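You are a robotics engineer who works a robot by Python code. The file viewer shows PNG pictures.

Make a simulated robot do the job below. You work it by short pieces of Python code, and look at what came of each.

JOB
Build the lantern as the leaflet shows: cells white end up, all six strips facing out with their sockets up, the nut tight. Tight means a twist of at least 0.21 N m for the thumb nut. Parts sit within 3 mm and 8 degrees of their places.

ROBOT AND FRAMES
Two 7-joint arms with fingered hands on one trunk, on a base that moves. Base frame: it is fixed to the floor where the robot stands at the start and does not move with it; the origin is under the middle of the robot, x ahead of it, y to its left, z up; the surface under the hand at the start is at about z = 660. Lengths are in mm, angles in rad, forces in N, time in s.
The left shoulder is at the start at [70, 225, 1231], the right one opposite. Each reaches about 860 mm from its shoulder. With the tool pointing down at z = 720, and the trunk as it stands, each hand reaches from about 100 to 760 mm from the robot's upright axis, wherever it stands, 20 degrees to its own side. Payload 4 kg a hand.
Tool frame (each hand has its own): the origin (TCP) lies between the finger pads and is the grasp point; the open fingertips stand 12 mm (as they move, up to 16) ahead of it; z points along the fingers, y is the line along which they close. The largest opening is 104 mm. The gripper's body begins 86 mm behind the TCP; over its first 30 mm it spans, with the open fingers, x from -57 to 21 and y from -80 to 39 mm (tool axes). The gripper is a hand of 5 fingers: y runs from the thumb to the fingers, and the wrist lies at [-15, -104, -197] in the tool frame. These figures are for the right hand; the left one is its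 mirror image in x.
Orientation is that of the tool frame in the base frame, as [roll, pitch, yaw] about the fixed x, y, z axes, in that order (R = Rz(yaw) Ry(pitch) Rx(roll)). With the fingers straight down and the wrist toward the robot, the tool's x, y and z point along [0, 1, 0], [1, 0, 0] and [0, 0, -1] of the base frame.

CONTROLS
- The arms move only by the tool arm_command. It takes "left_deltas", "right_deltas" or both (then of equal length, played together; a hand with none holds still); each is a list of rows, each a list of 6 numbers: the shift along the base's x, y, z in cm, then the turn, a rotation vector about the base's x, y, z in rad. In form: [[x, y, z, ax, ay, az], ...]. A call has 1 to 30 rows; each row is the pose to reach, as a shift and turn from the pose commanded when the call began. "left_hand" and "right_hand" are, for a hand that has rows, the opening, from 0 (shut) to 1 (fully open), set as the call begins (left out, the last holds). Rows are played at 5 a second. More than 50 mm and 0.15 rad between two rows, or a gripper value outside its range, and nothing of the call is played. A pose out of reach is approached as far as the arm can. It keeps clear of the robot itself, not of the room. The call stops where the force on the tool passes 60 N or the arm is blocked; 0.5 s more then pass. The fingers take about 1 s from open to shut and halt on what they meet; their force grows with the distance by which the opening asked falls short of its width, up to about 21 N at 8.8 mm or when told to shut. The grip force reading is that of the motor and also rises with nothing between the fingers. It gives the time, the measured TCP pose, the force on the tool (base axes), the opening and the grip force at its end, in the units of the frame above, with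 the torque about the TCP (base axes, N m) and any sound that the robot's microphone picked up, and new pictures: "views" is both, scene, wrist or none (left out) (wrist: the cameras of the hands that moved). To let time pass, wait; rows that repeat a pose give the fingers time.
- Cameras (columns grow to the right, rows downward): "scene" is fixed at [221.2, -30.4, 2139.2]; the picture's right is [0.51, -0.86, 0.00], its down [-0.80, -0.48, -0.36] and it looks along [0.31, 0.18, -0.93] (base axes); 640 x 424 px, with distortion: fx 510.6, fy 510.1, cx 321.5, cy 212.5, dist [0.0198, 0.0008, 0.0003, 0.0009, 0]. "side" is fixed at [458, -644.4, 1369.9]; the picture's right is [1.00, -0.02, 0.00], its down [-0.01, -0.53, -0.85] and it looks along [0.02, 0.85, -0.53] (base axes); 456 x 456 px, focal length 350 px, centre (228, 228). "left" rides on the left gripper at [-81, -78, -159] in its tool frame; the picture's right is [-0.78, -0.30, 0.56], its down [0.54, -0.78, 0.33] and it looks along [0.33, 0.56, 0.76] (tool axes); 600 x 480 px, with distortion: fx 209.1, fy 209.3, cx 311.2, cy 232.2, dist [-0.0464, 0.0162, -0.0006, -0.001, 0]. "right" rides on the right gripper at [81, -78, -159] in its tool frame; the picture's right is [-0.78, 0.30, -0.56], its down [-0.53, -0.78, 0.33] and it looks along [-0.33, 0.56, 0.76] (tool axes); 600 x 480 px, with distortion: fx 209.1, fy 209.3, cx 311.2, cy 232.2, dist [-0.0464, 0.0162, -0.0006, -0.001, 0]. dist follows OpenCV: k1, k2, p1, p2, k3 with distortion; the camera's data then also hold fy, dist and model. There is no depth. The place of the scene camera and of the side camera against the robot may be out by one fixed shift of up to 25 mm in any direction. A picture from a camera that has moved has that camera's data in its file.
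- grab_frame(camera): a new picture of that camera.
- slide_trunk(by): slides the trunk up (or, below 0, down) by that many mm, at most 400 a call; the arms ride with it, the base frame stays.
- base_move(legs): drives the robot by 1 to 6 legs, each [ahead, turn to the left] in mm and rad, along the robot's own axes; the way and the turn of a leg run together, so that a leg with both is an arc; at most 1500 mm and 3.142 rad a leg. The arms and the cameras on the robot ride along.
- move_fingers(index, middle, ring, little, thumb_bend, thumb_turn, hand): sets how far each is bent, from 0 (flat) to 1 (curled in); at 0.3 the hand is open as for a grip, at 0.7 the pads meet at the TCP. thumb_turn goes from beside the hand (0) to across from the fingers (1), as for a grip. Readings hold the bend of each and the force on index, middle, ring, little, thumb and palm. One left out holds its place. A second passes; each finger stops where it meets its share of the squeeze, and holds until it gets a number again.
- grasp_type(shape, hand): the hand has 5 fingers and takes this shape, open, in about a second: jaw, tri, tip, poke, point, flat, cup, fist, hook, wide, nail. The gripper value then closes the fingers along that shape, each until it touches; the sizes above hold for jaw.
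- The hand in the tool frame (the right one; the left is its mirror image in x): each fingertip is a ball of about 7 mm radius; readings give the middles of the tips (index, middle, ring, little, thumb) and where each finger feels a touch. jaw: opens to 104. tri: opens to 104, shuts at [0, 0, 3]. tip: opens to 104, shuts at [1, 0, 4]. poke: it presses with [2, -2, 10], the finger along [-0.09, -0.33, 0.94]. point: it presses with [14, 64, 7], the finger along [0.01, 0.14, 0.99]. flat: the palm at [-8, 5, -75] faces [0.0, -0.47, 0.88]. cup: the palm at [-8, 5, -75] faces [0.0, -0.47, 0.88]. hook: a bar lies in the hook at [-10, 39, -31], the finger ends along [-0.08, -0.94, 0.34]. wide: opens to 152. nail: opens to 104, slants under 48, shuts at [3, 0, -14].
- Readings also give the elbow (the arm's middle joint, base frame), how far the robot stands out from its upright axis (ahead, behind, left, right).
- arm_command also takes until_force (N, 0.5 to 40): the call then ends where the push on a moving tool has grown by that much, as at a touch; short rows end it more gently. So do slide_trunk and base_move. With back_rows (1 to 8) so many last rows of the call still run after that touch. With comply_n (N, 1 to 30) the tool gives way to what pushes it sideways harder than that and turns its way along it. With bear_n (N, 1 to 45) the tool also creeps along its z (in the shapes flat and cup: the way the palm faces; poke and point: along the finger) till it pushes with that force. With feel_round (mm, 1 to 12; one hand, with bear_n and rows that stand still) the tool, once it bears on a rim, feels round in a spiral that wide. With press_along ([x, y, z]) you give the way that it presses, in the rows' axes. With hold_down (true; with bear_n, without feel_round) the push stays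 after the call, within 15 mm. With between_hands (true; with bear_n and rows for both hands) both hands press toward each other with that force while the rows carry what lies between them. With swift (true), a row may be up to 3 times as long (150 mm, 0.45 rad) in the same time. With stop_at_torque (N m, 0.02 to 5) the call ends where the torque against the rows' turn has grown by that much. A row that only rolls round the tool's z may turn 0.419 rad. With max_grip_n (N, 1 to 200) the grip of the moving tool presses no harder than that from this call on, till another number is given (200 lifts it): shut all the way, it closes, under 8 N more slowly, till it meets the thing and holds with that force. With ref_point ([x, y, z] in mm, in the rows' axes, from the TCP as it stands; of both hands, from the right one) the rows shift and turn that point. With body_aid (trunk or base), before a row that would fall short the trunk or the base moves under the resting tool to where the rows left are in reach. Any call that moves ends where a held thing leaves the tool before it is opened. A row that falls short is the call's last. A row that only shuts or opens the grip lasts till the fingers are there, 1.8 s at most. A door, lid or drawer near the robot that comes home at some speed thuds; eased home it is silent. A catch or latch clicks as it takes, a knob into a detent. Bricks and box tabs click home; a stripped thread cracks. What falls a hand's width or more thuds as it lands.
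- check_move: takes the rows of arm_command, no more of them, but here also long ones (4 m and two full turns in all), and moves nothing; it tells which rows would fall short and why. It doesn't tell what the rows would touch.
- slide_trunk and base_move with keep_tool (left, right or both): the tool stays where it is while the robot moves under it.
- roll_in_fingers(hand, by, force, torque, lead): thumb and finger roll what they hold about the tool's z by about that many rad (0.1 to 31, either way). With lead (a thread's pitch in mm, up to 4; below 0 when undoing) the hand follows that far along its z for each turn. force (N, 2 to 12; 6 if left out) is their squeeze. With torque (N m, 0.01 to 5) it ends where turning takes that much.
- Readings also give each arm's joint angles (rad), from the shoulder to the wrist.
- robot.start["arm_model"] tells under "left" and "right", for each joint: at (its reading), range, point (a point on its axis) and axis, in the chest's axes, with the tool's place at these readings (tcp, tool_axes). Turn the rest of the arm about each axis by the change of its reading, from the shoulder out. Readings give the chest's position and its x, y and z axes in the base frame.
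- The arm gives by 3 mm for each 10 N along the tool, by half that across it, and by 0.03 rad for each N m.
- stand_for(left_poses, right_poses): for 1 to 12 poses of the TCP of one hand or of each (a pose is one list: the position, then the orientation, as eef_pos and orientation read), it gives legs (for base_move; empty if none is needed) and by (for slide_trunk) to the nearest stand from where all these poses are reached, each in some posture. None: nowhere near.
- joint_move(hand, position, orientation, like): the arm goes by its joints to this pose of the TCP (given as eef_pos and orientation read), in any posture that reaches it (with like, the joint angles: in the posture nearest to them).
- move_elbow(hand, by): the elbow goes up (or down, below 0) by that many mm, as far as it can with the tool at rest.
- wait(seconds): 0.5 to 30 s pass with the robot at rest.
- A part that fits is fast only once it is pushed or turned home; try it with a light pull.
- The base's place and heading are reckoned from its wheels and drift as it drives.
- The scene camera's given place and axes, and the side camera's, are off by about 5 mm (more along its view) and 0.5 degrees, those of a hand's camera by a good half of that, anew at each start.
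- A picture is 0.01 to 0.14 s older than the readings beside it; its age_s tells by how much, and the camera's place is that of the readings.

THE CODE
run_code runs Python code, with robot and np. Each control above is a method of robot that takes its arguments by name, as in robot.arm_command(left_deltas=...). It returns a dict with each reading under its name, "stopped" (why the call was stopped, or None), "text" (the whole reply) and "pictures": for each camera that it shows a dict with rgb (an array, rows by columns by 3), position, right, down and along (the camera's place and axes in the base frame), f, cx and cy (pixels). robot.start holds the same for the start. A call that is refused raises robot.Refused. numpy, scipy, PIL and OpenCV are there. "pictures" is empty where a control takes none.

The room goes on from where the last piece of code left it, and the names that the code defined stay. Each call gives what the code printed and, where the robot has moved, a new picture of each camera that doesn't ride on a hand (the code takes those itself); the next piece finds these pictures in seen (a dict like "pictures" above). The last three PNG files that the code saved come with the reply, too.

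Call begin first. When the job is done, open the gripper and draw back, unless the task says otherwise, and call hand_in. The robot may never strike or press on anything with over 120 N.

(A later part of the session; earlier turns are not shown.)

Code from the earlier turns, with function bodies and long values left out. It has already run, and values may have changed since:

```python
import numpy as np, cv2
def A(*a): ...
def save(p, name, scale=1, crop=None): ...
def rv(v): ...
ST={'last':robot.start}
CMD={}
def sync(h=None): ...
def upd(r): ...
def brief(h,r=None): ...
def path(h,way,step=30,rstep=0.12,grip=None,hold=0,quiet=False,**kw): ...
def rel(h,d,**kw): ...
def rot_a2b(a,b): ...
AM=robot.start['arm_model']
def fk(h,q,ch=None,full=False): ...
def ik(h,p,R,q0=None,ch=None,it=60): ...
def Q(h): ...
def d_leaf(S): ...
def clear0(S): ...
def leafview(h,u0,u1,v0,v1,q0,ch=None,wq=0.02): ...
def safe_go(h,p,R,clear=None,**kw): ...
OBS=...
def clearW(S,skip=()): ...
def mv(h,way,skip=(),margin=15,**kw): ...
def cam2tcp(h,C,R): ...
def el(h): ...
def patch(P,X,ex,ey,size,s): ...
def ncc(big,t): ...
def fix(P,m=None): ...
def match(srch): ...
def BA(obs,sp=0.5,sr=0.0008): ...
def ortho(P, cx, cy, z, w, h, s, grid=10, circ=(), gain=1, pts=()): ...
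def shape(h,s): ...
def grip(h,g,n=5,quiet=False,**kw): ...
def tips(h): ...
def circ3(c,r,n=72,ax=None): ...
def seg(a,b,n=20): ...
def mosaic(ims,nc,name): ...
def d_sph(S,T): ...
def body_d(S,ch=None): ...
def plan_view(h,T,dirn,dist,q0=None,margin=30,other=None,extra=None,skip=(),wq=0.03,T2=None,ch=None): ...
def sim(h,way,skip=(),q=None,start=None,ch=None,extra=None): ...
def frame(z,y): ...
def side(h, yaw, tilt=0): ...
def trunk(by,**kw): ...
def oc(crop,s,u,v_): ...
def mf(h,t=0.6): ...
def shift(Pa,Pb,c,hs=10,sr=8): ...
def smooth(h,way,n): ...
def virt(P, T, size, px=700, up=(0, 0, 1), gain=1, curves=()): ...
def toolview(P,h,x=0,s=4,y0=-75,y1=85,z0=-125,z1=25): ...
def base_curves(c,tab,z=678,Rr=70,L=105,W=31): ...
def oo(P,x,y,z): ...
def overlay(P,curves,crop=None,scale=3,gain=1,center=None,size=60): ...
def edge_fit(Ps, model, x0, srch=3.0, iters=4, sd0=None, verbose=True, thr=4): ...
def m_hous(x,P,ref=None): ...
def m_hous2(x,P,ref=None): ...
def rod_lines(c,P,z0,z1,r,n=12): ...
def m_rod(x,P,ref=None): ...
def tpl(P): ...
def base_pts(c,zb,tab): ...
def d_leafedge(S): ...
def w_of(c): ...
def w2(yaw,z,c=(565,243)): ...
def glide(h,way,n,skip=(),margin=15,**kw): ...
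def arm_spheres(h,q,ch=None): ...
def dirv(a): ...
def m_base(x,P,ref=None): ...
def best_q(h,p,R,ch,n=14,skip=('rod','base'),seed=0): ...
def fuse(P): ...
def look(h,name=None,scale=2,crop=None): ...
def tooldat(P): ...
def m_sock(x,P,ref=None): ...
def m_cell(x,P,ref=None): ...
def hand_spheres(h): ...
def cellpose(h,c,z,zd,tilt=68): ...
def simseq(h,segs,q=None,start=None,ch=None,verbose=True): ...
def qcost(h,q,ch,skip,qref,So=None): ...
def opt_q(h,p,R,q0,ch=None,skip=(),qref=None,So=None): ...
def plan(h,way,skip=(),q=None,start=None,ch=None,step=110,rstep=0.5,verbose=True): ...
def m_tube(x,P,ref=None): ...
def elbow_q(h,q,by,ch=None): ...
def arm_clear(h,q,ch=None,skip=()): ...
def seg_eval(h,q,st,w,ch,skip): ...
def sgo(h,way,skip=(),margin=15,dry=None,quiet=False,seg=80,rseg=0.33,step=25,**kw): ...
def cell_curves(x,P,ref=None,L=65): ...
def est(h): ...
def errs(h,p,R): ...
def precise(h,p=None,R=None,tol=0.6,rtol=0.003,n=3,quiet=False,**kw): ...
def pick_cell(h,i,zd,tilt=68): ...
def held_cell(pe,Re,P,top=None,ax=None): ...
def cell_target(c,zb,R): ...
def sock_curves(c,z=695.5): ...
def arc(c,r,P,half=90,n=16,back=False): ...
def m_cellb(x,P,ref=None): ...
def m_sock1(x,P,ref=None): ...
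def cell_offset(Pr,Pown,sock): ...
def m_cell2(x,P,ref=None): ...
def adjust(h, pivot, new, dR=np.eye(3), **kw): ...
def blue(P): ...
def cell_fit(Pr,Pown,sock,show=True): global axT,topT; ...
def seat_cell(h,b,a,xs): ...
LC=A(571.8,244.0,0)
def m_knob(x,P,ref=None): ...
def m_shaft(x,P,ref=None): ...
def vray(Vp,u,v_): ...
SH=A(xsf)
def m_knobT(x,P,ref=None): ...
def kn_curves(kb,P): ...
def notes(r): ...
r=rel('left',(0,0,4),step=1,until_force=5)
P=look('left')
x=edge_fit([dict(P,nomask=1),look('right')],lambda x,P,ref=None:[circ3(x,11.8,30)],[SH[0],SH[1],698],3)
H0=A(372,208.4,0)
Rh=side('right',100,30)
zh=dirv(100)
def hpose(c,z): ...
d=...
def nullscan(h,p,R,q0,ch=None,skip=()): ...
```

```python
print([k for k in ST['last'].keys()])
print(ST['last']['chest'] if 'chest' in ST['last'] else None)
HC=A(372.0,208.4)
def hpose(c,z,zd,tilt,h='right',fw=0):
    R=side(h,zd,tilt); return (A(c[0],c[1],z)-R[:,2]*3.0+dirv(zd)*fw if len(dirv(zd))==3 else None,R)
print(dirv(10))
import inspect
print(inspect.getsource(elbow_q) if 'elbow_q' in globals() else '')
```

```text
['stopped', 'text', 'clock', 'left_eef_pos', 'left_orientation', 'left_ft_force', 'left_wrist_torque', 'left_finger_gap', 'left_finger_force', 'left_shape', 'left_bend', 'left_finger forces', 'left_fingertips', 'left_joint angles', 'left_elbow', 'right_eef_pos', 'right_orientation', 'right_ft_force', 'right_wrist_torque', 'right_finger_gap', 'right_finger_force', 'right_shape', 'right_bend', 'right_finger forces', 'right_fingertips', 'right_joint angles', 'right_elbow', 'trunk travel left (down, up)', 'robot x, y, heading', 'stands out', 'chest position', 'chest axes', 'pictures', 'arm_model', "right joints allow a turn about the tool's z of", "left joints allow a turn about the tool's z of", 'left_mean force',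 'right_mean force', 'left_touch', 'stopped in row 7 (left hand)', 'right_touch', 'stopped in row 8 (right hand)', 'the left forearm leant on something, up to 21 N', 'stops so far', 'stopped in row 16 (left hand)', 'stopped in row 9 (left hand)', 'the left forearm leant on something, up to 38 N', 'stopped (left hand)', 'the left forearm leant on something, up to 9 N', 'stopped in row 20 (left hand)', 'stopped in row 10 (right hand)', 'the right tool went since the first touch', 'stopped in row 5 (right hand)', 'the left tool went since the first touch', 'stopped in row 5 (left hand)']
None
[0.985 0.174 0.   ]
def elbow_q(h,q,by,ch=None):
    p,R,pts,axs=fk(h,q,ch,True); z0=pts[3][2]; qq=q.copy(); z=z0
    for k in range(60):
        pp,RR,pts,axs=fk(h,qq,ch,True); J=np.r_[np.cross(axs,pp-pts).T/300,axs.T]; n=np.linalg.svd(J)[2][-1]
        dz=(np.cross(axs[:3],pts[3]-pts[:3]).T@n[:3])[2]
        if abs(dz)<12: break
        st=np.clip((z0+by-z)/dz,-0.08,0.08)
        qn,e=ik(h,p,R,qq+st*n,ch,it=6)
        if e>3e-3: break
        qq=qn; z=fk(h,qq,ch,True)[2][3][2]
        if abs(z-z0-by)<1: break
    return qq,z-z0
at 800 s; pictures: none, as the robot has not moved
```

```python
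print(ST['last']['chest position'],ST['last']['chest axes'],ST['last']['trunk travel left (down, up)'])
print(tips('right'))
def hpose(c,z,zd,tilt,h='right',fw=0):
    R=side(h,zd,tilt); return (A(c[0],c[1],z)-R[:,2]*3.0+dirv(zd)*fw,R)
h='right'
for tilt in (20,30):
  for zd1,zd2 in ((125,100),(125,85),(115,90)):
    print('==',tilt,zd1,zd2)
    d=(Q(h),CMD[h],None)
    steps=[hpose(HC,830,zd1,tilt,fw=-70),hpose(HC,714,zd1,tilt),hpose(HC,900,zd1,tilt),hpose((430,200),1165,(zd1+zd2)/2,tilt),hpose(LC,1165,zd2,tilt),hpose(LC,736,zd2,tilt)]
    for w in steps:
        d=sgo(h,[w],skip=('housing','rod','base','cfar','cleft','cfront','cright','mat'),dry=d[:3])
```

```text
[0.5, 0.4, 1146.5] [[1.0, 0.0, -0.0001], [0.0, 1.0, -0.0001], [0.0001, 0.0001, 1.0]] [-640.0, 300.0]
[[  5.6  71.   -5.1]
 [-10.8  72.   -3.2]
 [-28.3  71.7  -7.8]
 [-43.4  69.  -27.6]
 [  0.1 -72.2  -5.4]]
== 20 125 100
dry [414. 149. 831.] (53.3, 'dev') 0.001 elbow moves [] [ 1.29  0.35 -2.05  1.59 -2.28 -0.29 -1.44] elbow [ 372. -321. 1051.] arm/body 70 230
dry [374. 206. 715.] (-3.3, 'eye') 0 elbow moves [] [ 0.99  0.13 -2.03  1.24 -2.32 -0.36 -1.56] elbow [ 340. -250.  957.] arm/body 35 181
dry [374. 206. 901.] (15.9, 'eye') 0 elbow moves [] [ 1.19  0.32 -1.74  1.77 -2.21  0.08 -1.57] elbow [ 365. -311. 1023.] arm/body 92 189
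dry [ 431.  197. 1166.] (76.5, 'arm') 0 elbow moves [] [ 1.54  0.35 -1.31  1.91 -2.01  0.59 -1.28] elbow [ 387. -319. 1142.] arm/body 186 225
dry [ 572.  241. 1166.] (134.1, 'arm') 0 elbow moves [] [ 1.57  0.13 -1.34  1.43 -2.02  0.55 -1.36] elbow [ 400. -250. 1151.] arm/body 193 234
dry [572. 241. 737.] (7.7, 'tray2') 0.0 elbow moves [] [ 0.93 -0.11 -1.7   0.67 -2.5  -0.26 -1.32] elbow [ 329. -168.  949.] arm/body 77 142
== 20 125 85
dry [414. 149. 831.] (53.3, 'dev') 0.001 elbow moves [] [ 1.29  0.35 -2.05  1.59 -2.28 -0.29 -1.44] elbow [ 372. -321. 1051.] arm/body 70 230
dry [374. 206. 715.] (-3.3, 'eye') 0 elbow moves [] [ 0.99  0.13 -2.03  1.24 -2.32 -0.36 -1.56] elbow [ 340. -250.  957.] arm/body 35 181
dry [374. 206. 901.] (15.9, 'eye') 0 elbow moves [] [ 1.19  0.32 -1.74  1.77 -2.21  0.08 -1.57] elbow [ 365. -311. 1023.] arm/body 92 189
dry [ 431.  197. 1166.] (80.9, 'arm') 0 elbow moves [] [ 1.39  0.28 -1.15  2.   -2.27  0.85 -1.14] elbow [ 389. -299. 1098.] arm/body 143 207
dry [ 572.  241. 1166.] (120.8, 'arm') 0 elbow moves [] [ 1.42  0.05 -1.17  1.57 -2.55  0.92 -1.  ] elbow [ 398. -224. 1106.] arm/body 155 223
dry [572. 241. 737.] (15.7, 'tray2') 0.117 elbow moves [-17] [ 0.47 -0.21 -0.79  0.9  -2.39  0.1  -2.36] elbow [ 229. -142.  868.] arm/body 42 39
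== 20 115 90
dry [403. 142. 831.] (33.2, 'dev') 0 elbow moves [9] [ 0.93  0.49 -1.63  1.76 -2.7   0.06 -1.29] elbow [ 310. -364.  966.] arm/body 33 191
dry [373. 206. 715.] (-9.9, 'eye') 0 elbow moves [] [ 0.66  0.24 -1.59  1.37 -2.8  -0.08 -1.43] elbow [ 270. -283.  890.] arm/body 34 135
dry [373. 206. 901.] (8.8, 'eye') 0.0 elbow moves [-44] [ 0.47  0.2  -1.01  1.89 -2.31  0.67 -2.08] elbow [ 226. -275.  860.] arm/body 58 103
dry [ 431.  197. 1166.] (69.0, 'glass') 0 elbow moves [-15] [ 0.86 -0.17 -0.62  2.02 -2.51  1.39 -1.66] elbow [ 326. -157.  949.] arm/body 111 138
dry [ 572.  241. 1166.] (107.7, 'bottle') 0 elbow moves [25] [ 1.11 -0.15 -0.74  1.53 -2.6   1.07 -1.54] elbow [ 367. -161. 1015.] arm/body 123 179
dry [572. 241. 737.] (13.9, 'tray2') 0.001 elbow moves [-27] [ 0.66 -0.11 -1.16  0.84 -1.97 -0.01 -2.37] elbow [ 277. -172.  894.] arm/body 52 92
== 30 125 100
dry [414. 149. 832.] (55.1, 'dev') 0.001 elbow moves [] [ 1.34  0.36 -2.01  1.67 -2.2  -0.08 -1.59] elbow [ 375. -324. 1067.] arm/body 87 228
dry [373. 206. 716.] (15.8, 'eye') 0 elbow moves [] [ 0.99  0.17 -1.93  1.37 -2.3  -0.09 -1.73] elbow [ 340. -262.  960.] arm/body 54 184
dry [373. 206. 902.] (33.3, 'eye') 0 elbow moves [] [ 1.18  0.31 -1.65  1.83 -2.23  0.33 -1.63] elbow [ 366. -307. 1024.] arm/body 92 188
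dry [ 431.  198. 1166.] (74.9, 'arm') 0 elbow moves [] [ 1.64  0.31 -1.31  1.88 -1.9   0.74 -1.4 ] elbow [ 389. -307. 1173.] arm/body 214 223
dry [ 572.  241. 1166.] (134.5, 'arm') 0 elbow moves [] [ 1.65  0.09 -1.35  1.38 -1.92  0.7  -1.5 ] elbow [ 399. -237. 1178.] arm/body 221 229
dry [572. 241. 738.] (15.4, 'tray2') 0.0 elbow moves [] [ 0.97 -0.07 -1.67  0.82 -2.5  -0.02 -1.42] elbow [ 339. -180.  959.] arm/body 98 154
== 30 125 85
dry [414. 149. 832.] (55.1, 'dev') 0.001 elbow moves [] [ 1.34  0.36 -2.01  1.67 -2.2  -0.08 -1.59] elbow [ 375. -324. 1067.] arm/body 87 228
dry [373. 206. 716.] (15.8, 'eye') 0 elbow moves [] [ 0.99  0.17 -1.93  1.37 -2.3  -0.09 -1.73] elbow [ 340. -262.  960.] arm/body 54 184
dry [373. 206. 902.] (33.3, 'eye') 0 elbow moves [] [ 1.18  0.31 -1.65  1.83 -2.23  0.33 -1.63] elbow [ 366. -307. 1024.] arm/body 92 188
dry [ 431.  197. 1166.] (79.4, 'arm') 0 elbow moves [] [ 1.56  0.27 -1.22  1.95 -2.13  0.93 -1.2 ] elbow [ 394. -294. 1149.] arm/body 190 204
dry [ 572.  241. 1166.] (121.3, 'arm') 0 elbow moves [] [ 1.59  0.04 -1.27  1.5  -2.35  0.98 -1.08] elbow [ 401. -219. 1160.] arm/body 206 224
dry [572. 241. 738.] (19.5, 'tray2') 0.138 elbow moves [10] [ 0.38 -0.34 -0.51  0.99 -2.8   0.36 -2.37] elbow [ 201. -105.  868.] arm/body 70 11
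== 30 115 90
dry [403. 143. 832.] (46.7, 'dev') 0.0 elbow moves [9] [ 1.01  0.48 -1.66  1.84 -2.67  0.26 -1.35] elbow [ 325. -361.  985.] arm/body 47 192
dry [373. 206. 716.] (8.8, 'eye') 0 elbow moves [-44] [ 0.57  0.24 -1.41  1.48 -2.37  0.23 -2.08] elbow [ 248. -283.  874.] arm/body 43 118
dry [373. 206. 902.] (28.6, 'eye') 0.0 elbow moves [-27] [ 0.45  0.12 -0.94  1.94 -2.46  0.92 -2.09] elbow [ 223. -249.  855.] arm/body 67 87
dry [ 431.  197. 1166.] (57.9, 'glass') 0 elbow moves [] [ 1.   -0.17 -0.65  1.97 -2.48  1.54 -1.67] elbow [ 350. -156.  985.] arm/body 121 161
dry [ 572.  241. 1166.] (123.5, 'bottle') 0 elbow moves [] [ 1.14 -0.27 -0.64  1.47 -2.65  1.28 -1.71] elbow [ 363. -127. 1029.] arm/body 153 173
dry [572. 241. 738.] (17.8, 'tray2') 0.001 elbow moves [25, 25, -27, -14] [ 0.48 -0.25 -0.69  0.95 -2.59  0.35 -2.37] elbow [ 231. -132.  873.] arm/body 75 41
at 800 s; pictures: none, as the robot has not moved
```

```python
h='right'
def hpose(c,z,zd,tilt=35,h='right',fw=1):
    R=side(h,zd,tilt); return (A(c[0],c[1],z)+dirv(zd)*fw,R)
sgo(h,[hpose(HC,815,125,35,fw=-20)])
P=look('right'); Ps=look('scene'); 
x=edge_fit([dict(P,nomask=1)],m_hous2,(372,208.4,0),sd0=(10,10,0.3))
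a=overlay(P,m_hous2(x,P),center=(372,208,730),size=90,scale=4)
xs=edge_fit([Ps],m_hous2,(372,208.4,0),sd0=(10,10,0.3))
b=overlay(Ps,m_hous2(x,Ps),center=(372,208,730),size=45,scale=8)
mosaic([a,b],2,'m.png')
```

```text
R t=803 p [385.1, 193.0, 813.5] F [0.1, -0.1, 0.2] T [0.0, -0.02, 0.0] gap 129.1 grip 0.1 ff [0.0, 0.0, 0.0, 0.0, 0.0, 0.1]  
  q [ 1.171  0.283 -1.833  1.681 -2.421  0.183 -1.532] elbow [364.5, -299.8, 1013.4] out [545.0, 270.0, 485.0, 364.0] chest z 1146.3 clear (np.float64(54.60942734120625), 'housing')
fit [370.89 208.99   0.08] n 88 med px 0.02
fit [371.62 209.4    0.05] n 107 med px 0.00
at 803 s; pictures: scene, side, m.png
```

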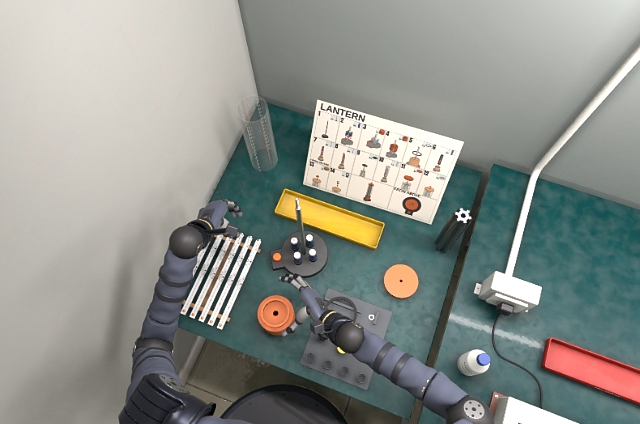

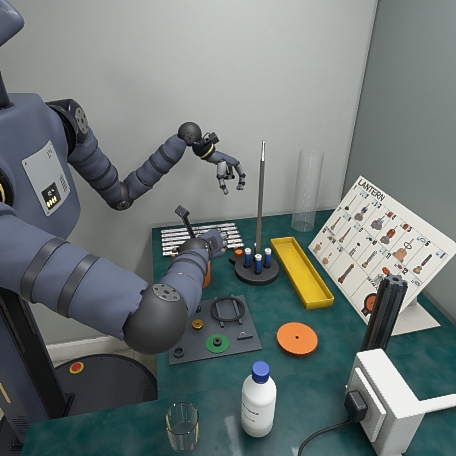

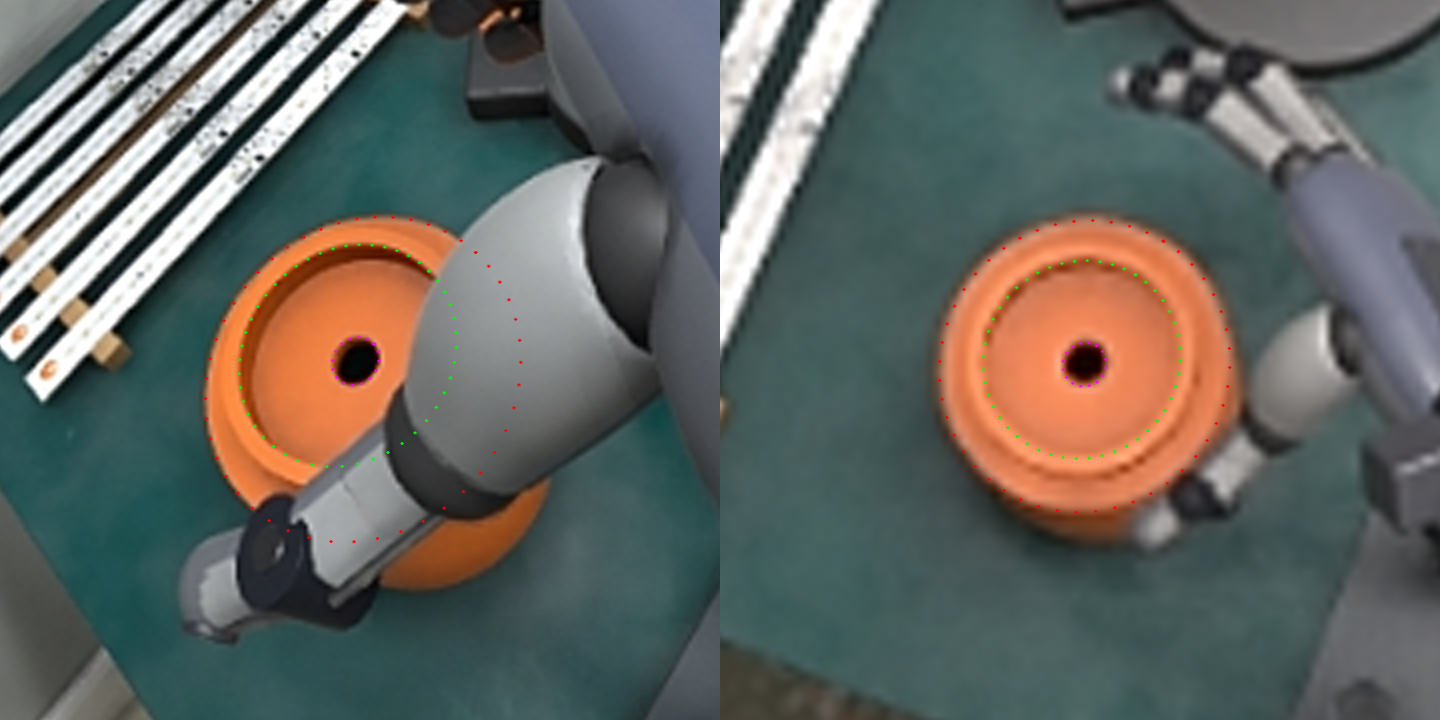

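```python
HC=A(371.3,209.1); h='right'
sk=('housing','mat')
mv(h,[hpose(HC,770,125,35,fw=-3)],skip=sk,margin=10)
r=mv(h,[hpose(HC,717,125,35,fw=1)],skip=sk,margin=10,until_force=3,step=15)
print(r['stopped'])
precise(h,*hpose(HC,717,125,35,fw=1),skip=sk,margin=10)
P=look('right')
x=edge_fit([dict(P,nomask=1)],m_hous2,(371.3,209.1,0),sd0=(10,10,0.3))
a=overlay(P,m_hous2(x,P),scale=2)
mosaic([a],1,'m.png')
```

```text
R t=804 p [373.9, 206.7, 767.8] F [-0.1, 0.5, -0.1] T [0.03, 0.0, -0.04] gap 129.1 grip 0.1 ff [0.0, 0.0, 0.0, 0.0, 0.1, 0.1]  
R t=806 p [372.8, 211.9, 715.7] F [0.4, 0.0, -0.4] T [-0.02, -0.02, 0.03] gap 129.1 grip 0.2 ff [0.0, 0.0, 0.0, 0.1, 0.1, 0.0]  
None
precise right 2 [370.7 209.9 717. ] err [ 0.3  -1.57 -0.51] [ 0.23  0.   -0.01]
fit [371.28 208.23  -0.54] n 108 med px 0.05
at 809 s; pictures: scene, side, m.png
```

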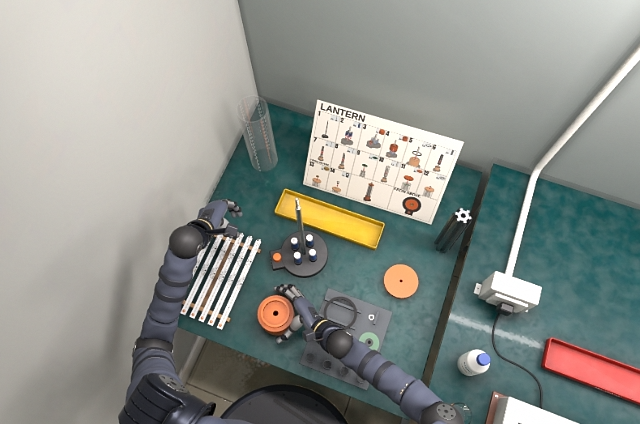

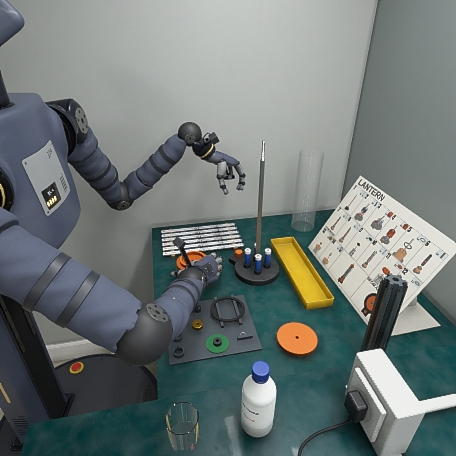

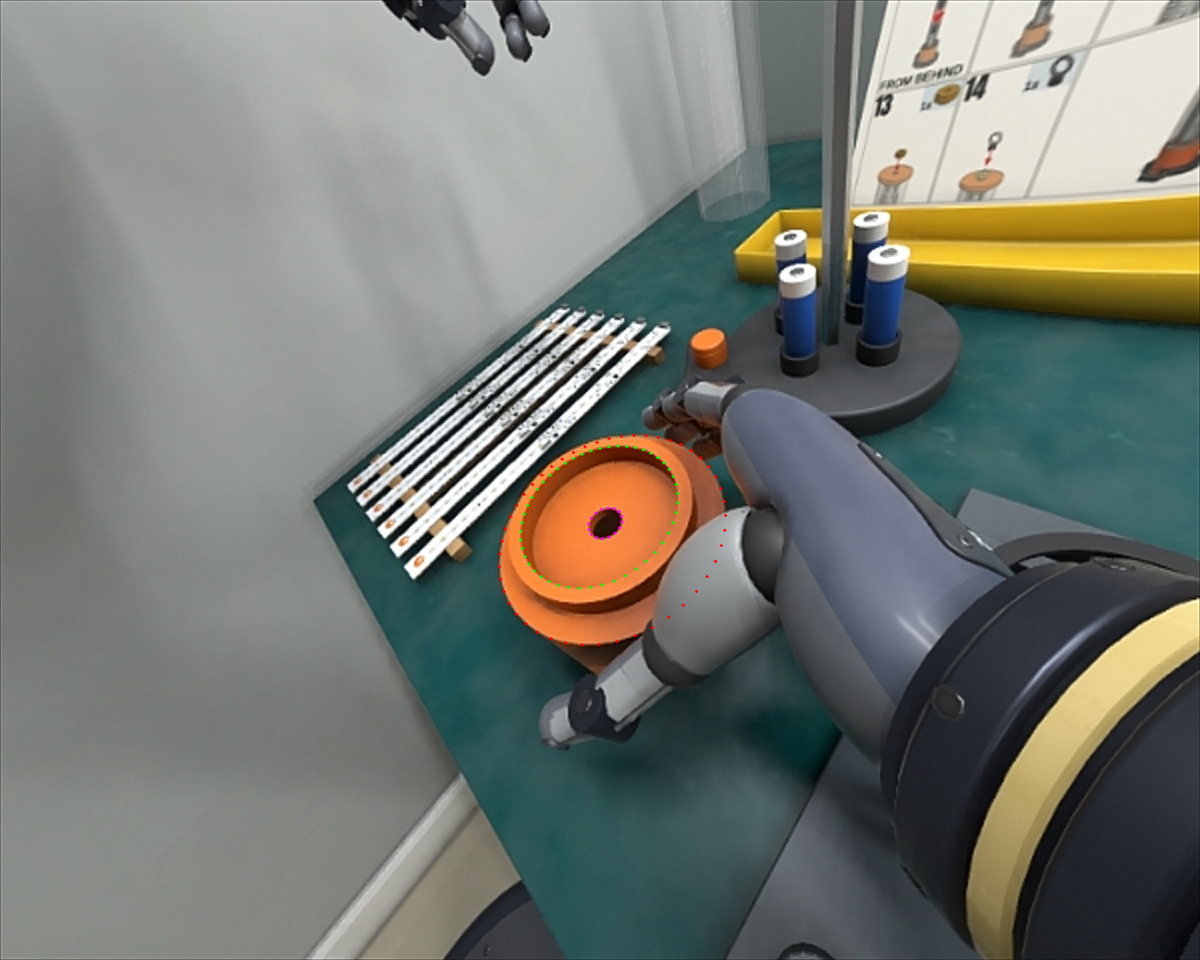

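```python
h='right'
mv(h,[hpose((371.3,208.3),717,125,35,fw=3)],skip=sk,margin=8,quiet=True,hold=1)
grip(h,0.55,n=7,max_grip_n=8)
print(tips(h), ST['last'].get('right_touch'))
P=look('right')
x=edge_fit([dict(P,nomask=1)],m_hous2,(371.3,208.3,-0.5),sd0=(10,10,0.3))
a=overlay(P,m_hous2(x,P),center=(372,208,730),size=110,scale=4)
mosaic([a],1,'m.png'); print(est(h)[0])
```

```text
R t=811 p [370.8, 208.3, 716.7] F [1.0, -1.3, 1.5] T [0.05, -0.09, -0.06] gap 103.8 grip 8.2 ff [8.6, 0.0, 0.1, 0.1, 9.1, 0.0]  
[[  6.5  61.1   1.2]
 [-10.1  57.3   4.3]
 [-28.1  53.3  -0.1]
 [-43.3  53.7 -16.6]
 [ -0.1 -58.    1.8]] [[7.4, 47.9, -16.6], None, None, None, [2.3, -43.9, -23.2]]
fit [370.44 208.99  -0.1 ] n 98 med px 0.03
[370.483 208.801 717.256]
at 811 s; pictures: scene, side, m.png
```

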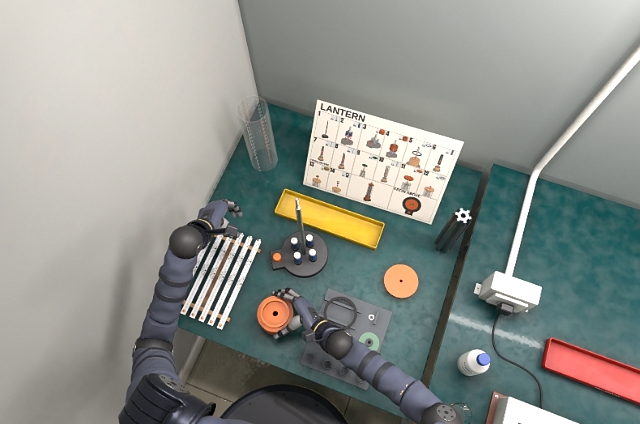

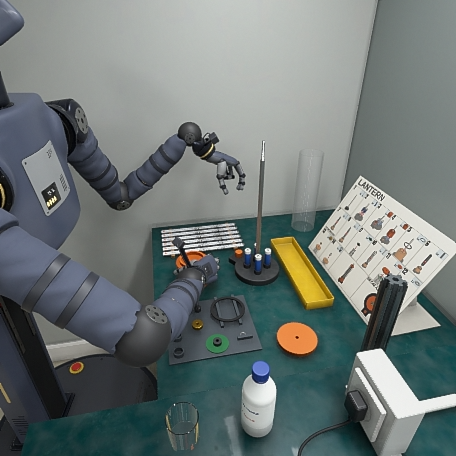

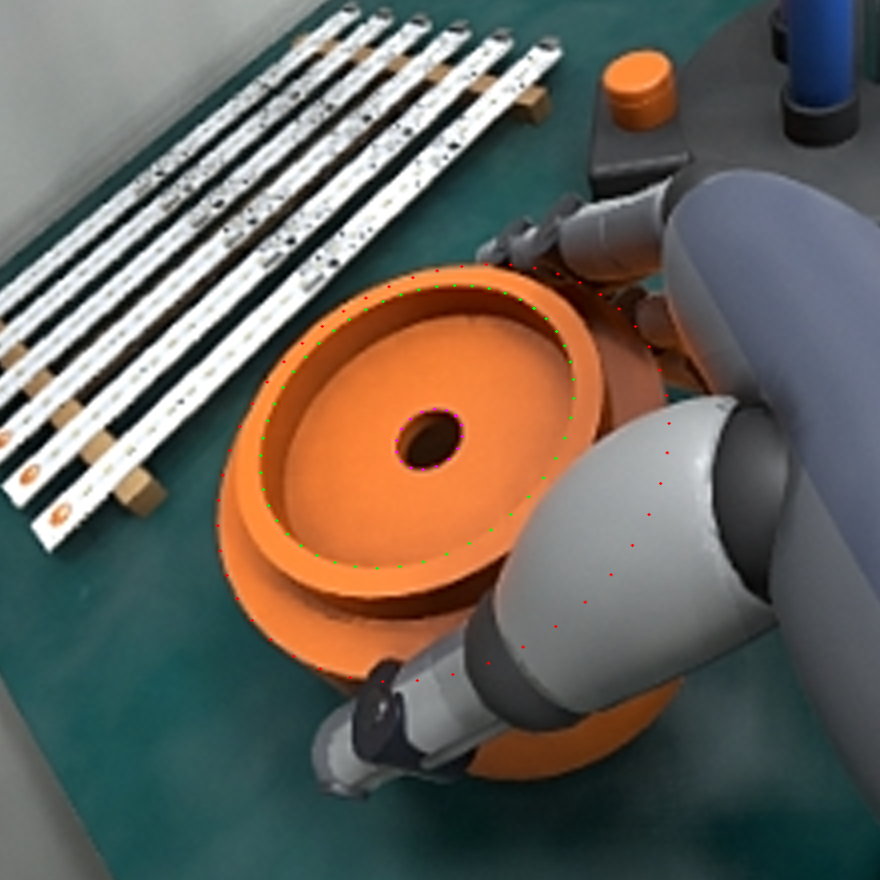

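```python
h='right'
grip(h,0.82,n=4,quiet=True)
sync(h)
w=hpose((371.0,208.7),703,125,35,fw=2)
print(sim(h,[w],sk)[0], sim(h,[w],('housing','eye'))[0])
r=mv(h,[w],skip=sk,margin=0,until_force=3,step=7,hold=1)
print(r['stopped'],ST['last'].get('right_touch'))
grip(h,0.55,n=7,max_grip_n=8)
print(tips(h), ST['last'].get('right_touch'))
P=look('right')
x=edge_fit([dict(P,nomask=1)],m_hous2,(371.0,208.7,0),sd0=(10,10,0.3))
a=overlay(P,m_hous2(x,P),center=(372,208,730),size=110,scale=4)
mosaic([a],1,'m.png'); print(est(h)[0])
```

```text
(9.2, 'table') (9.2, 'table')
R t=814 p [370.1, 210.9, 701.0] F [-0.7, -0.1, -0.1] T [-0.01, 0.0, 0.01] gap 124.0 grip 0.0 ff [0.0, 0.1, 0.1, 0.0, 0.0, 0.0]  
None [[7.4, 47.9, -16.6], None, None, None, [2.3, -43.9, -23.2]]
R t=816 p [370.1, 211.0, 701.1] F [-1.4, -0.5, 0.3] T [-0.01, 0.08, 0.01] gap 98.3 grip 8.1 ff [7.4, 0.0, 0.0, 0.1, 7.6, 0.0]  
[[  6.5  58.3   2.9]
 [-11.1  57.2   4. ]
 [-27.8  54.6   0.2]
 [-43.4  54.9 -17. ]
 [ -0.3 -57.    2. ]] [[8.2, 45.8, -28.8], None, None, None, [4.3, -43.0, -26.1]]
fit [371.89 207.99   1.28] n 65 med px 0.55
[370.041 211.061 701.831]
at 816 s; pictures: scene, side, m.png
```

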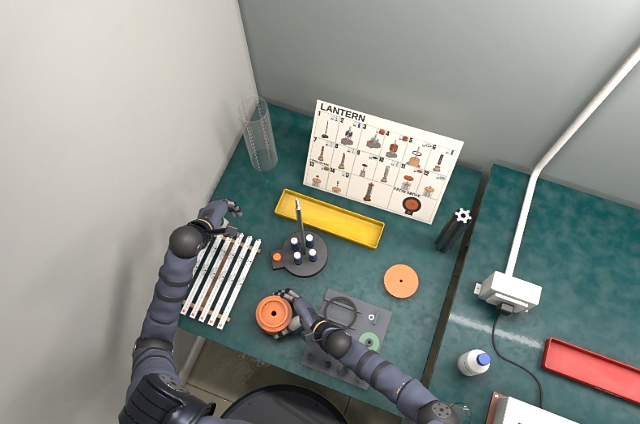

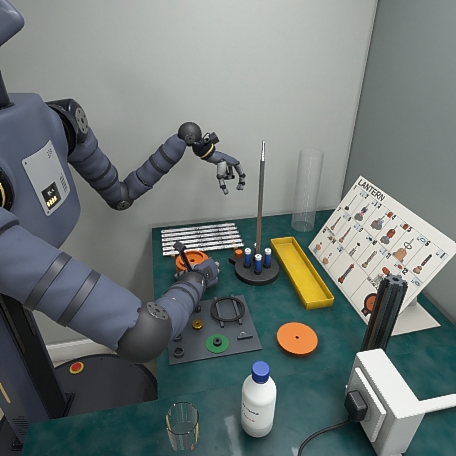

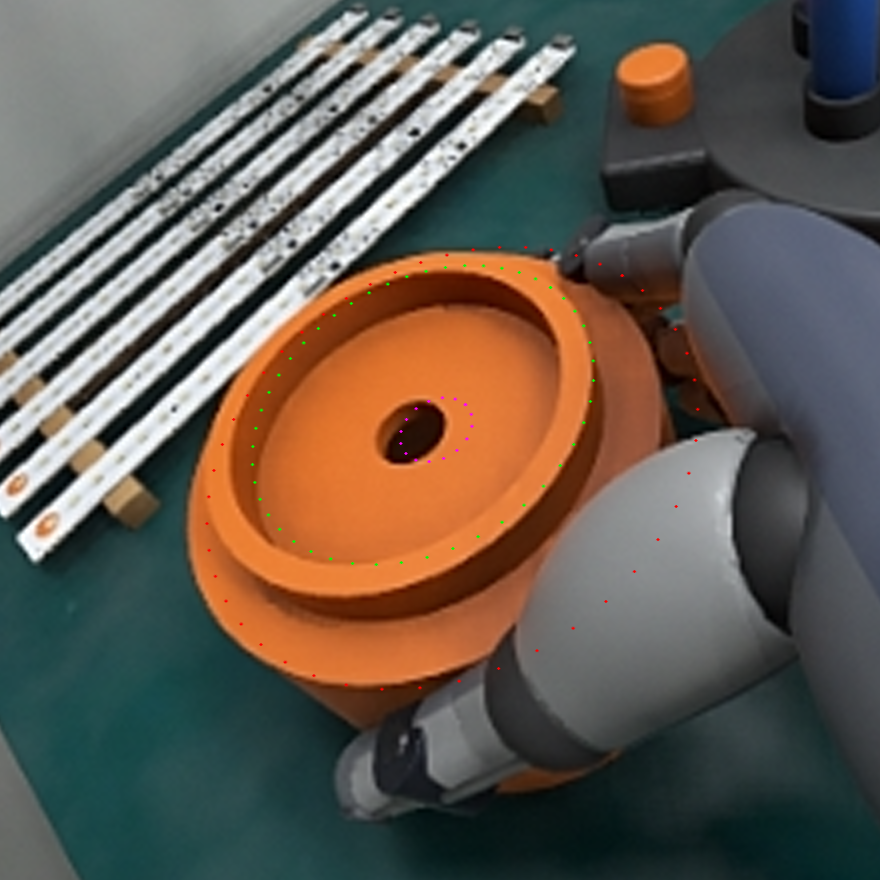

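```python
h='right'
b=ST['last']['right_bend']; print(b)
r=upd(robot.move_fingers(hand=h,middle=b[1]+0.12,ring=b[2]+0.15))
brief(h); print(r.get('right_bend'),tips(h),r.get('right_touch'))
P=look('right')
x=edge_fit([dict(P,nomask=1)],m_hous2,(368.5,212.7,0),sd0=(10,10,0.3),srch=5)
a=overlay(P,m_hous2(x,P),center=(372,208,730),size=110,scale=4)
mosaic([a],1,'m.png'); print(est(h)[0])
```

```text
[0.32, 0.32, 0.33, 0.34, 0.34, 0.97]
R t=817 p [370.4, 211.3, 701.3] F [-0.1, 0.8, -0.1] T [0.06, -0.04, -0.01] gap 100.6 grip 8.3 ff [3.8, 2.6, 2.5, 0.0, 8.0, 0.0]  
[0.32, 0.35, 0.37, 0.34, 0.34, 0.97] [[  6.5  58.3   2.9]
 [-11.8  52.6   3.2]
 [-28.7  50.    1.6]
 [-43.4  54.9 -17. ]
 [  0.3 -58.5   1.7]] [[9.5, 45.3, -29.3], [-10.6, 48.2, 4.5], [-28.0, 45.2, 2.5], None, [3.5, -42.9, -27.6]]
fit [367.97 213.17  -0.64] n 102 med px 0.05
[370.448 211.312 701.581]
at 817 s; pictures: scene, side, m.png
```

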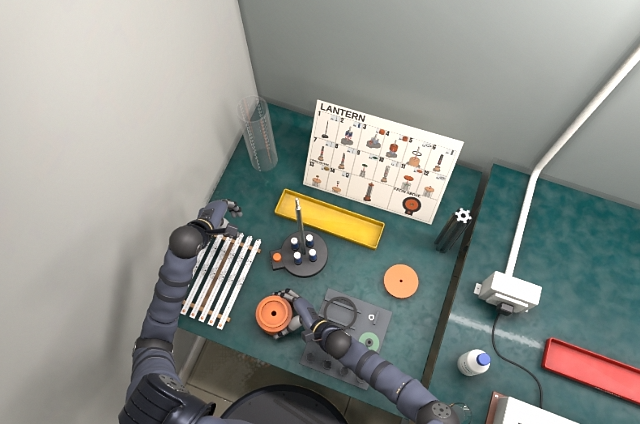

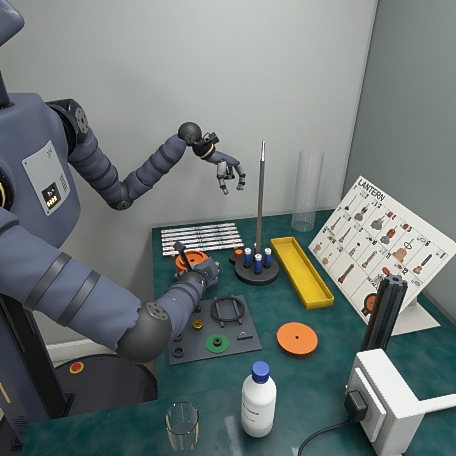

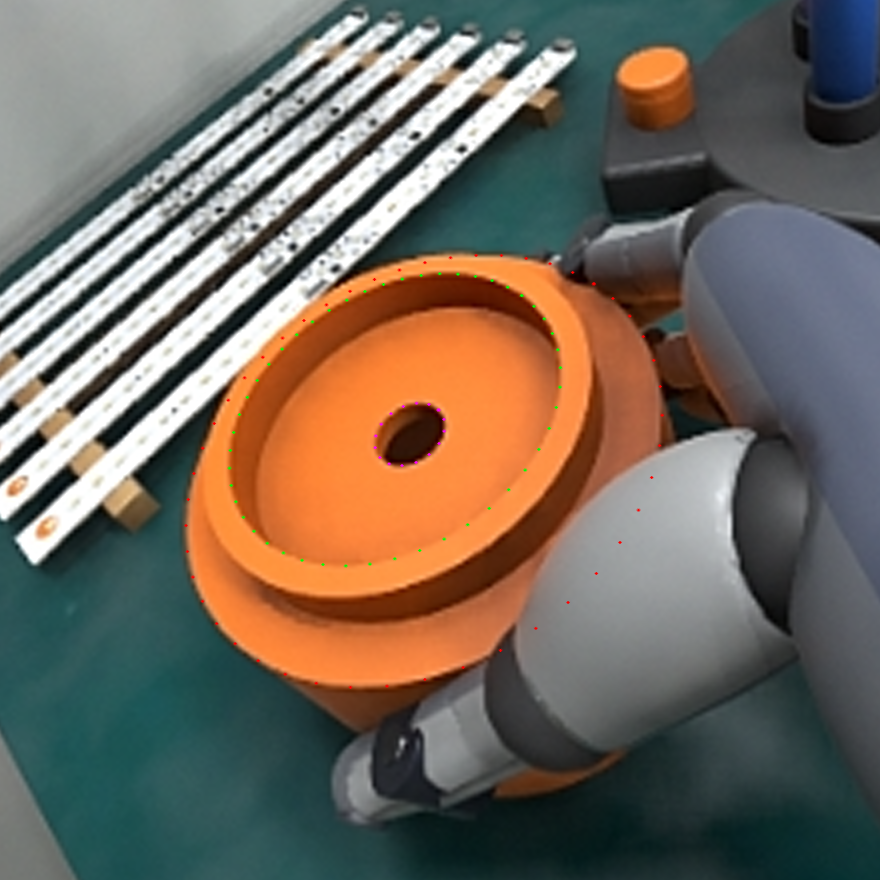

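```python
h='right'
def m_hous5(x,P,ref=None):
    c=A(x[0],x[1],x[2]); Rm=rv(A(x[3],x[4],0)*np.pi/180)
    return [circ3((0,0,dz),r,n)@Rm.T+c for dz,r,n in ((0,50,48),(10.7,33.7,48),(0,7.5,16),(10.7,39.5,48),(0,33.7,48))]
P0=P
x0=edge_fit([dict(P,nomask=1)],m_hous5,(368,213.2,733.1,0,0),sd0=(5,5,5,3,3),srch=2)
pe,Re=P['tcp'] if 'tcpf' not in P else P['tcpf']
sync(h); p0,R0=CMD[h]
path(h,[(p0+A(0,0,25),R0)],step=5,hold=2)
P=look('right'); print(ST['last'].get('right_touch'))
x=edge_fit([dict(P,nomask=1)],m_hous5,x0+A(0,0,25,0,0),sd0=(5,5,5,3,3),srch=3)
a=overlay(P,m_hous5(x,P),center=x[:3],size=110,scale=4)
mosaic([a],1,'m.png'); print(est(h)[0], [k for k in P.keys()])
```

```text
fit [368.   213.31 732.96  -0.09   0.09] n 190 med px 0.22
R t=818 p [372.1, 209.7, 727.1] F [0.1, -0.8, -1.5] T [0.0, 0.0, 0.0] gap 100.6 grip 8.5 ff [3.7, 2.3, 2.3, 0.1, 8.4, 0.0]  
[[9.2, 45.3, -29.1], [-10.4, 46.6, 4.2], [-28.0, 45.3, 0.9], None, [3.5, -41.9, -27.0]]
fit [368.2  212.34 758.42  -1.    -0.01] n 192 med px 0.23
[370.775 210.148 727.399] ['position', 'right', 'down', 'along', 'f', 'cx', 'cy', 'fy', 'dist', 'model', 'age_s', 'rgb', 'h', 'id', 'raw', 'tcp', 'q', 'fk', 'raw0', 'pose']
at 819 s; pictures: scene, side, m.png
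```

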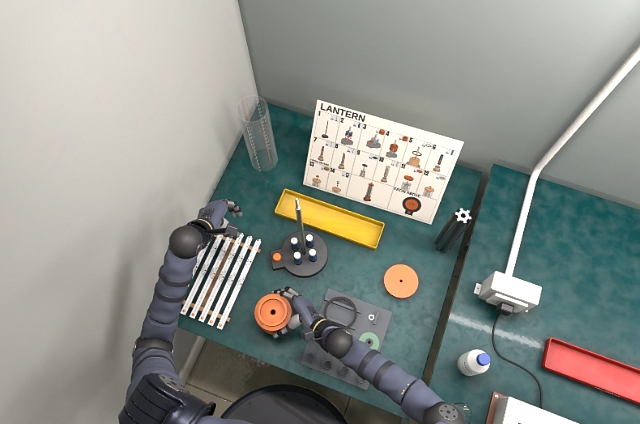

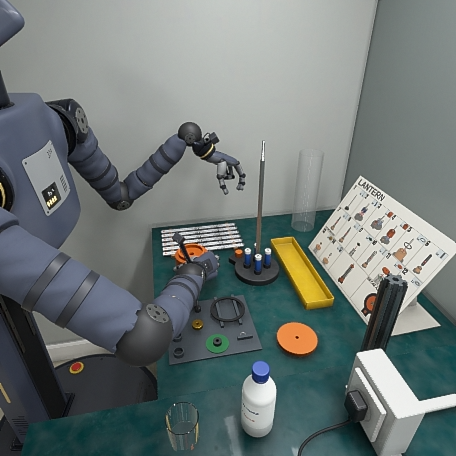

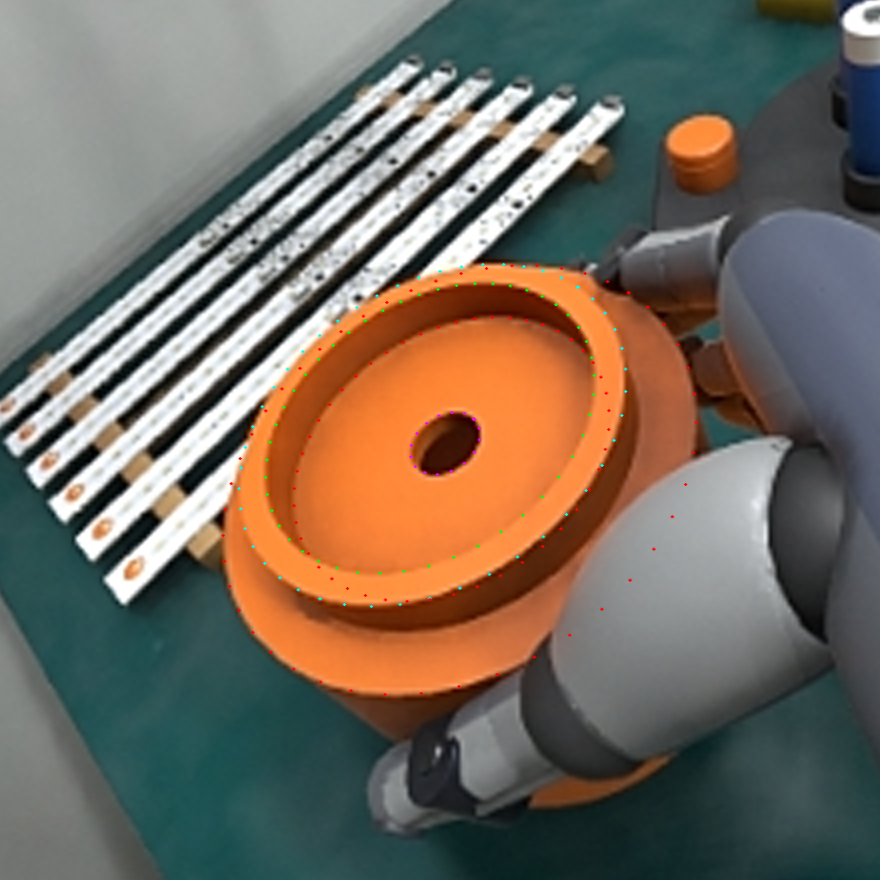

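```python
h='right'
def relpose(P,c):
    pe,Re=P['pose']; return Re.T@(A(c)-pe)
HREL=relpose(P,x[:3]); HAX=P['pose'][1].T@(rv(A(x[3],x[4],0)*np.pi/180)@A(0,0,1)); print(HREL,HAX)
del OBS['housing']
def heldpose(c,zd,tilt,rel,h='right',ax=None):
    R=side(h,zd,tilt)
    if ax is not None: R=rot_a2b(R@ax,A(0,0,1))@R
    return (A(c)-R@rel,R)
ROD=A(571.3,243.2)
way=[heldpose((372,208,930),125,35,HREL),heldpose((420,200,1190),113,35,HREL),heldpose((*ROD,1190),102,35,HREL)]
sgo(h,way,dry=(Q(h),CMD[h],None))
sgo(h,way)
P=look('right'); 
pe,Re=P['pose']; c=pe+Re@HREL
x=edge_fit([dict(P,nomask=1)],m_hous5,(*c,0,0),sd0=(5,5,5,3,3),srch=3)
print(relpose(P,x[:3]))
a=overlay(P,m_hous5(x,P)+[seg((*ROD,750),(*ROD,1091))],scale=2)
mosaic([a],1,'m.png')
```

```text
[ 27.229  -0.827 -15.25 ] [ 0.824  0.01  -0.566]
dry [ 573.  240. 1159.] (36.7, 'rod') 0 elbow moves [] [ 1.68  0.07 -1.36  1.32 -1.82  0.75 -1.64] elbow [ 397. -229. 1185.] arm/body 210 225
R t=829 p [574.4, 239.2, 1160.1] F [0.4, -0.7, -0.8] T [-0.01, -0.01, 0.0] gap 100.8 grip 8.5 ff [3.3, 2.4, 2.1, 0.0, 7.8, 0.0]  
  q [ 1.703  0.08  -1.388  1.323 -1.787  0.728 -1.637] elbow [396.3, -234.6, 1191.4] out [656.0, 270.0, 486.0, 308.0] chest z 1143.4 clear (np.float64(56.54888837389821), 'rod')
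fit [ 572.61  242.49 1190.05   -1.08    0.51] n 190 med px 0.21
[ 27.186  -0.724 -14.655]
at 829 s; pictures: scene, side, m.png
```

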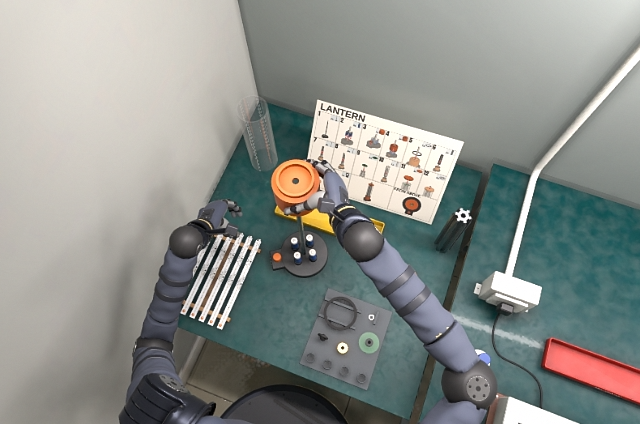

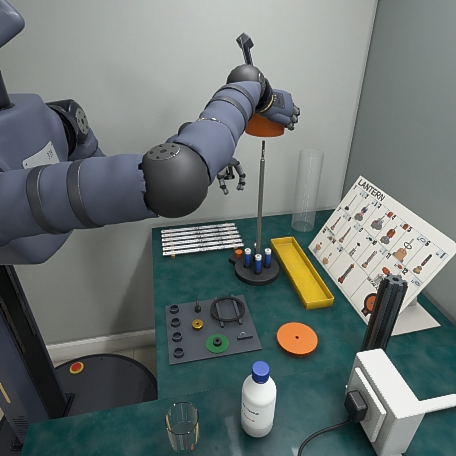

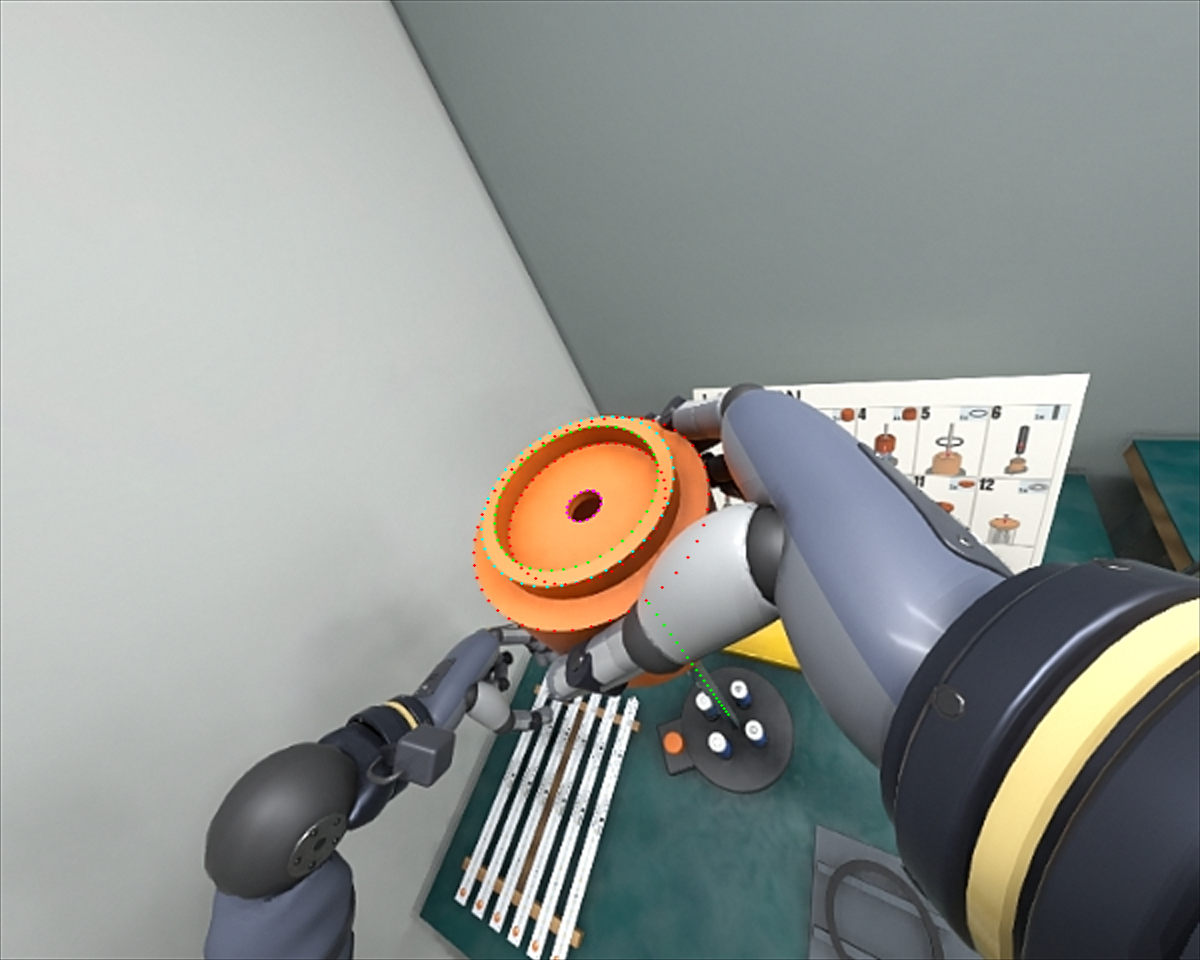

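```python
h='right'
HREL=relpose(P,x[:3]); HAX=P['pose'][1].T@(rv(A(x[3],x[4],0)*np.pi/180)@A(0,0,1))
skr=('rod','base','cfar','cleft','cfront','cright','knob')
w=heldpose((*ROD,1160),102,35,HREL,ax=HAX)
precise(h,*w,skip=skr)
r=mv(h,[heldpose((*ROD,1075),102,35,HREL,ax=HAX)],skip=skr,until_force=1.5,step=6,hold=1)
print(r['stopped'])
P=look('right'); pe,Re=P['pose']; c=pe+Re@HREL
x=edge_fit([dict(P,nomask=1)],m_hous5,(*c,0,0),sd0=(5,5,5,3,3),srch=3)
print(relpose(P,x[:3]))
a=overlay(P,[circ3(x[:3],7.5,16),seg((x[0],x[1],x[2]),(x[0],x[1],1091.5))],center=x[:3],size=45,scale=8)
Ps=look('scene'); b=overlay(Ps,[circ3(x[:3],7.5,16)],center=x[:3],size=30,scale=12)
mosaic([a,b],2,'m.png')
```

```text
precise right 2 [ 573.   240.5 1129.3] err [-0.31  0.62 -0.28] [0.01 0.28 0.15]
R t=836 p [573.5, 240.3, 1042.8] F [0.2, 0.5, -1.2] T [-0.01, 0.04, 0.0] gap 100.8 grip 7.5 ff [3.2, 2.4, 2.1, 0.0, 7.7, 0.0]  
None
fit [ 571.87  243.62 1073.77   -0.03    0.31] n 190 med px 0.23
[ 27.161  -0.68  -14.545]
at 836 s; pictures: scene, side, m.png
```

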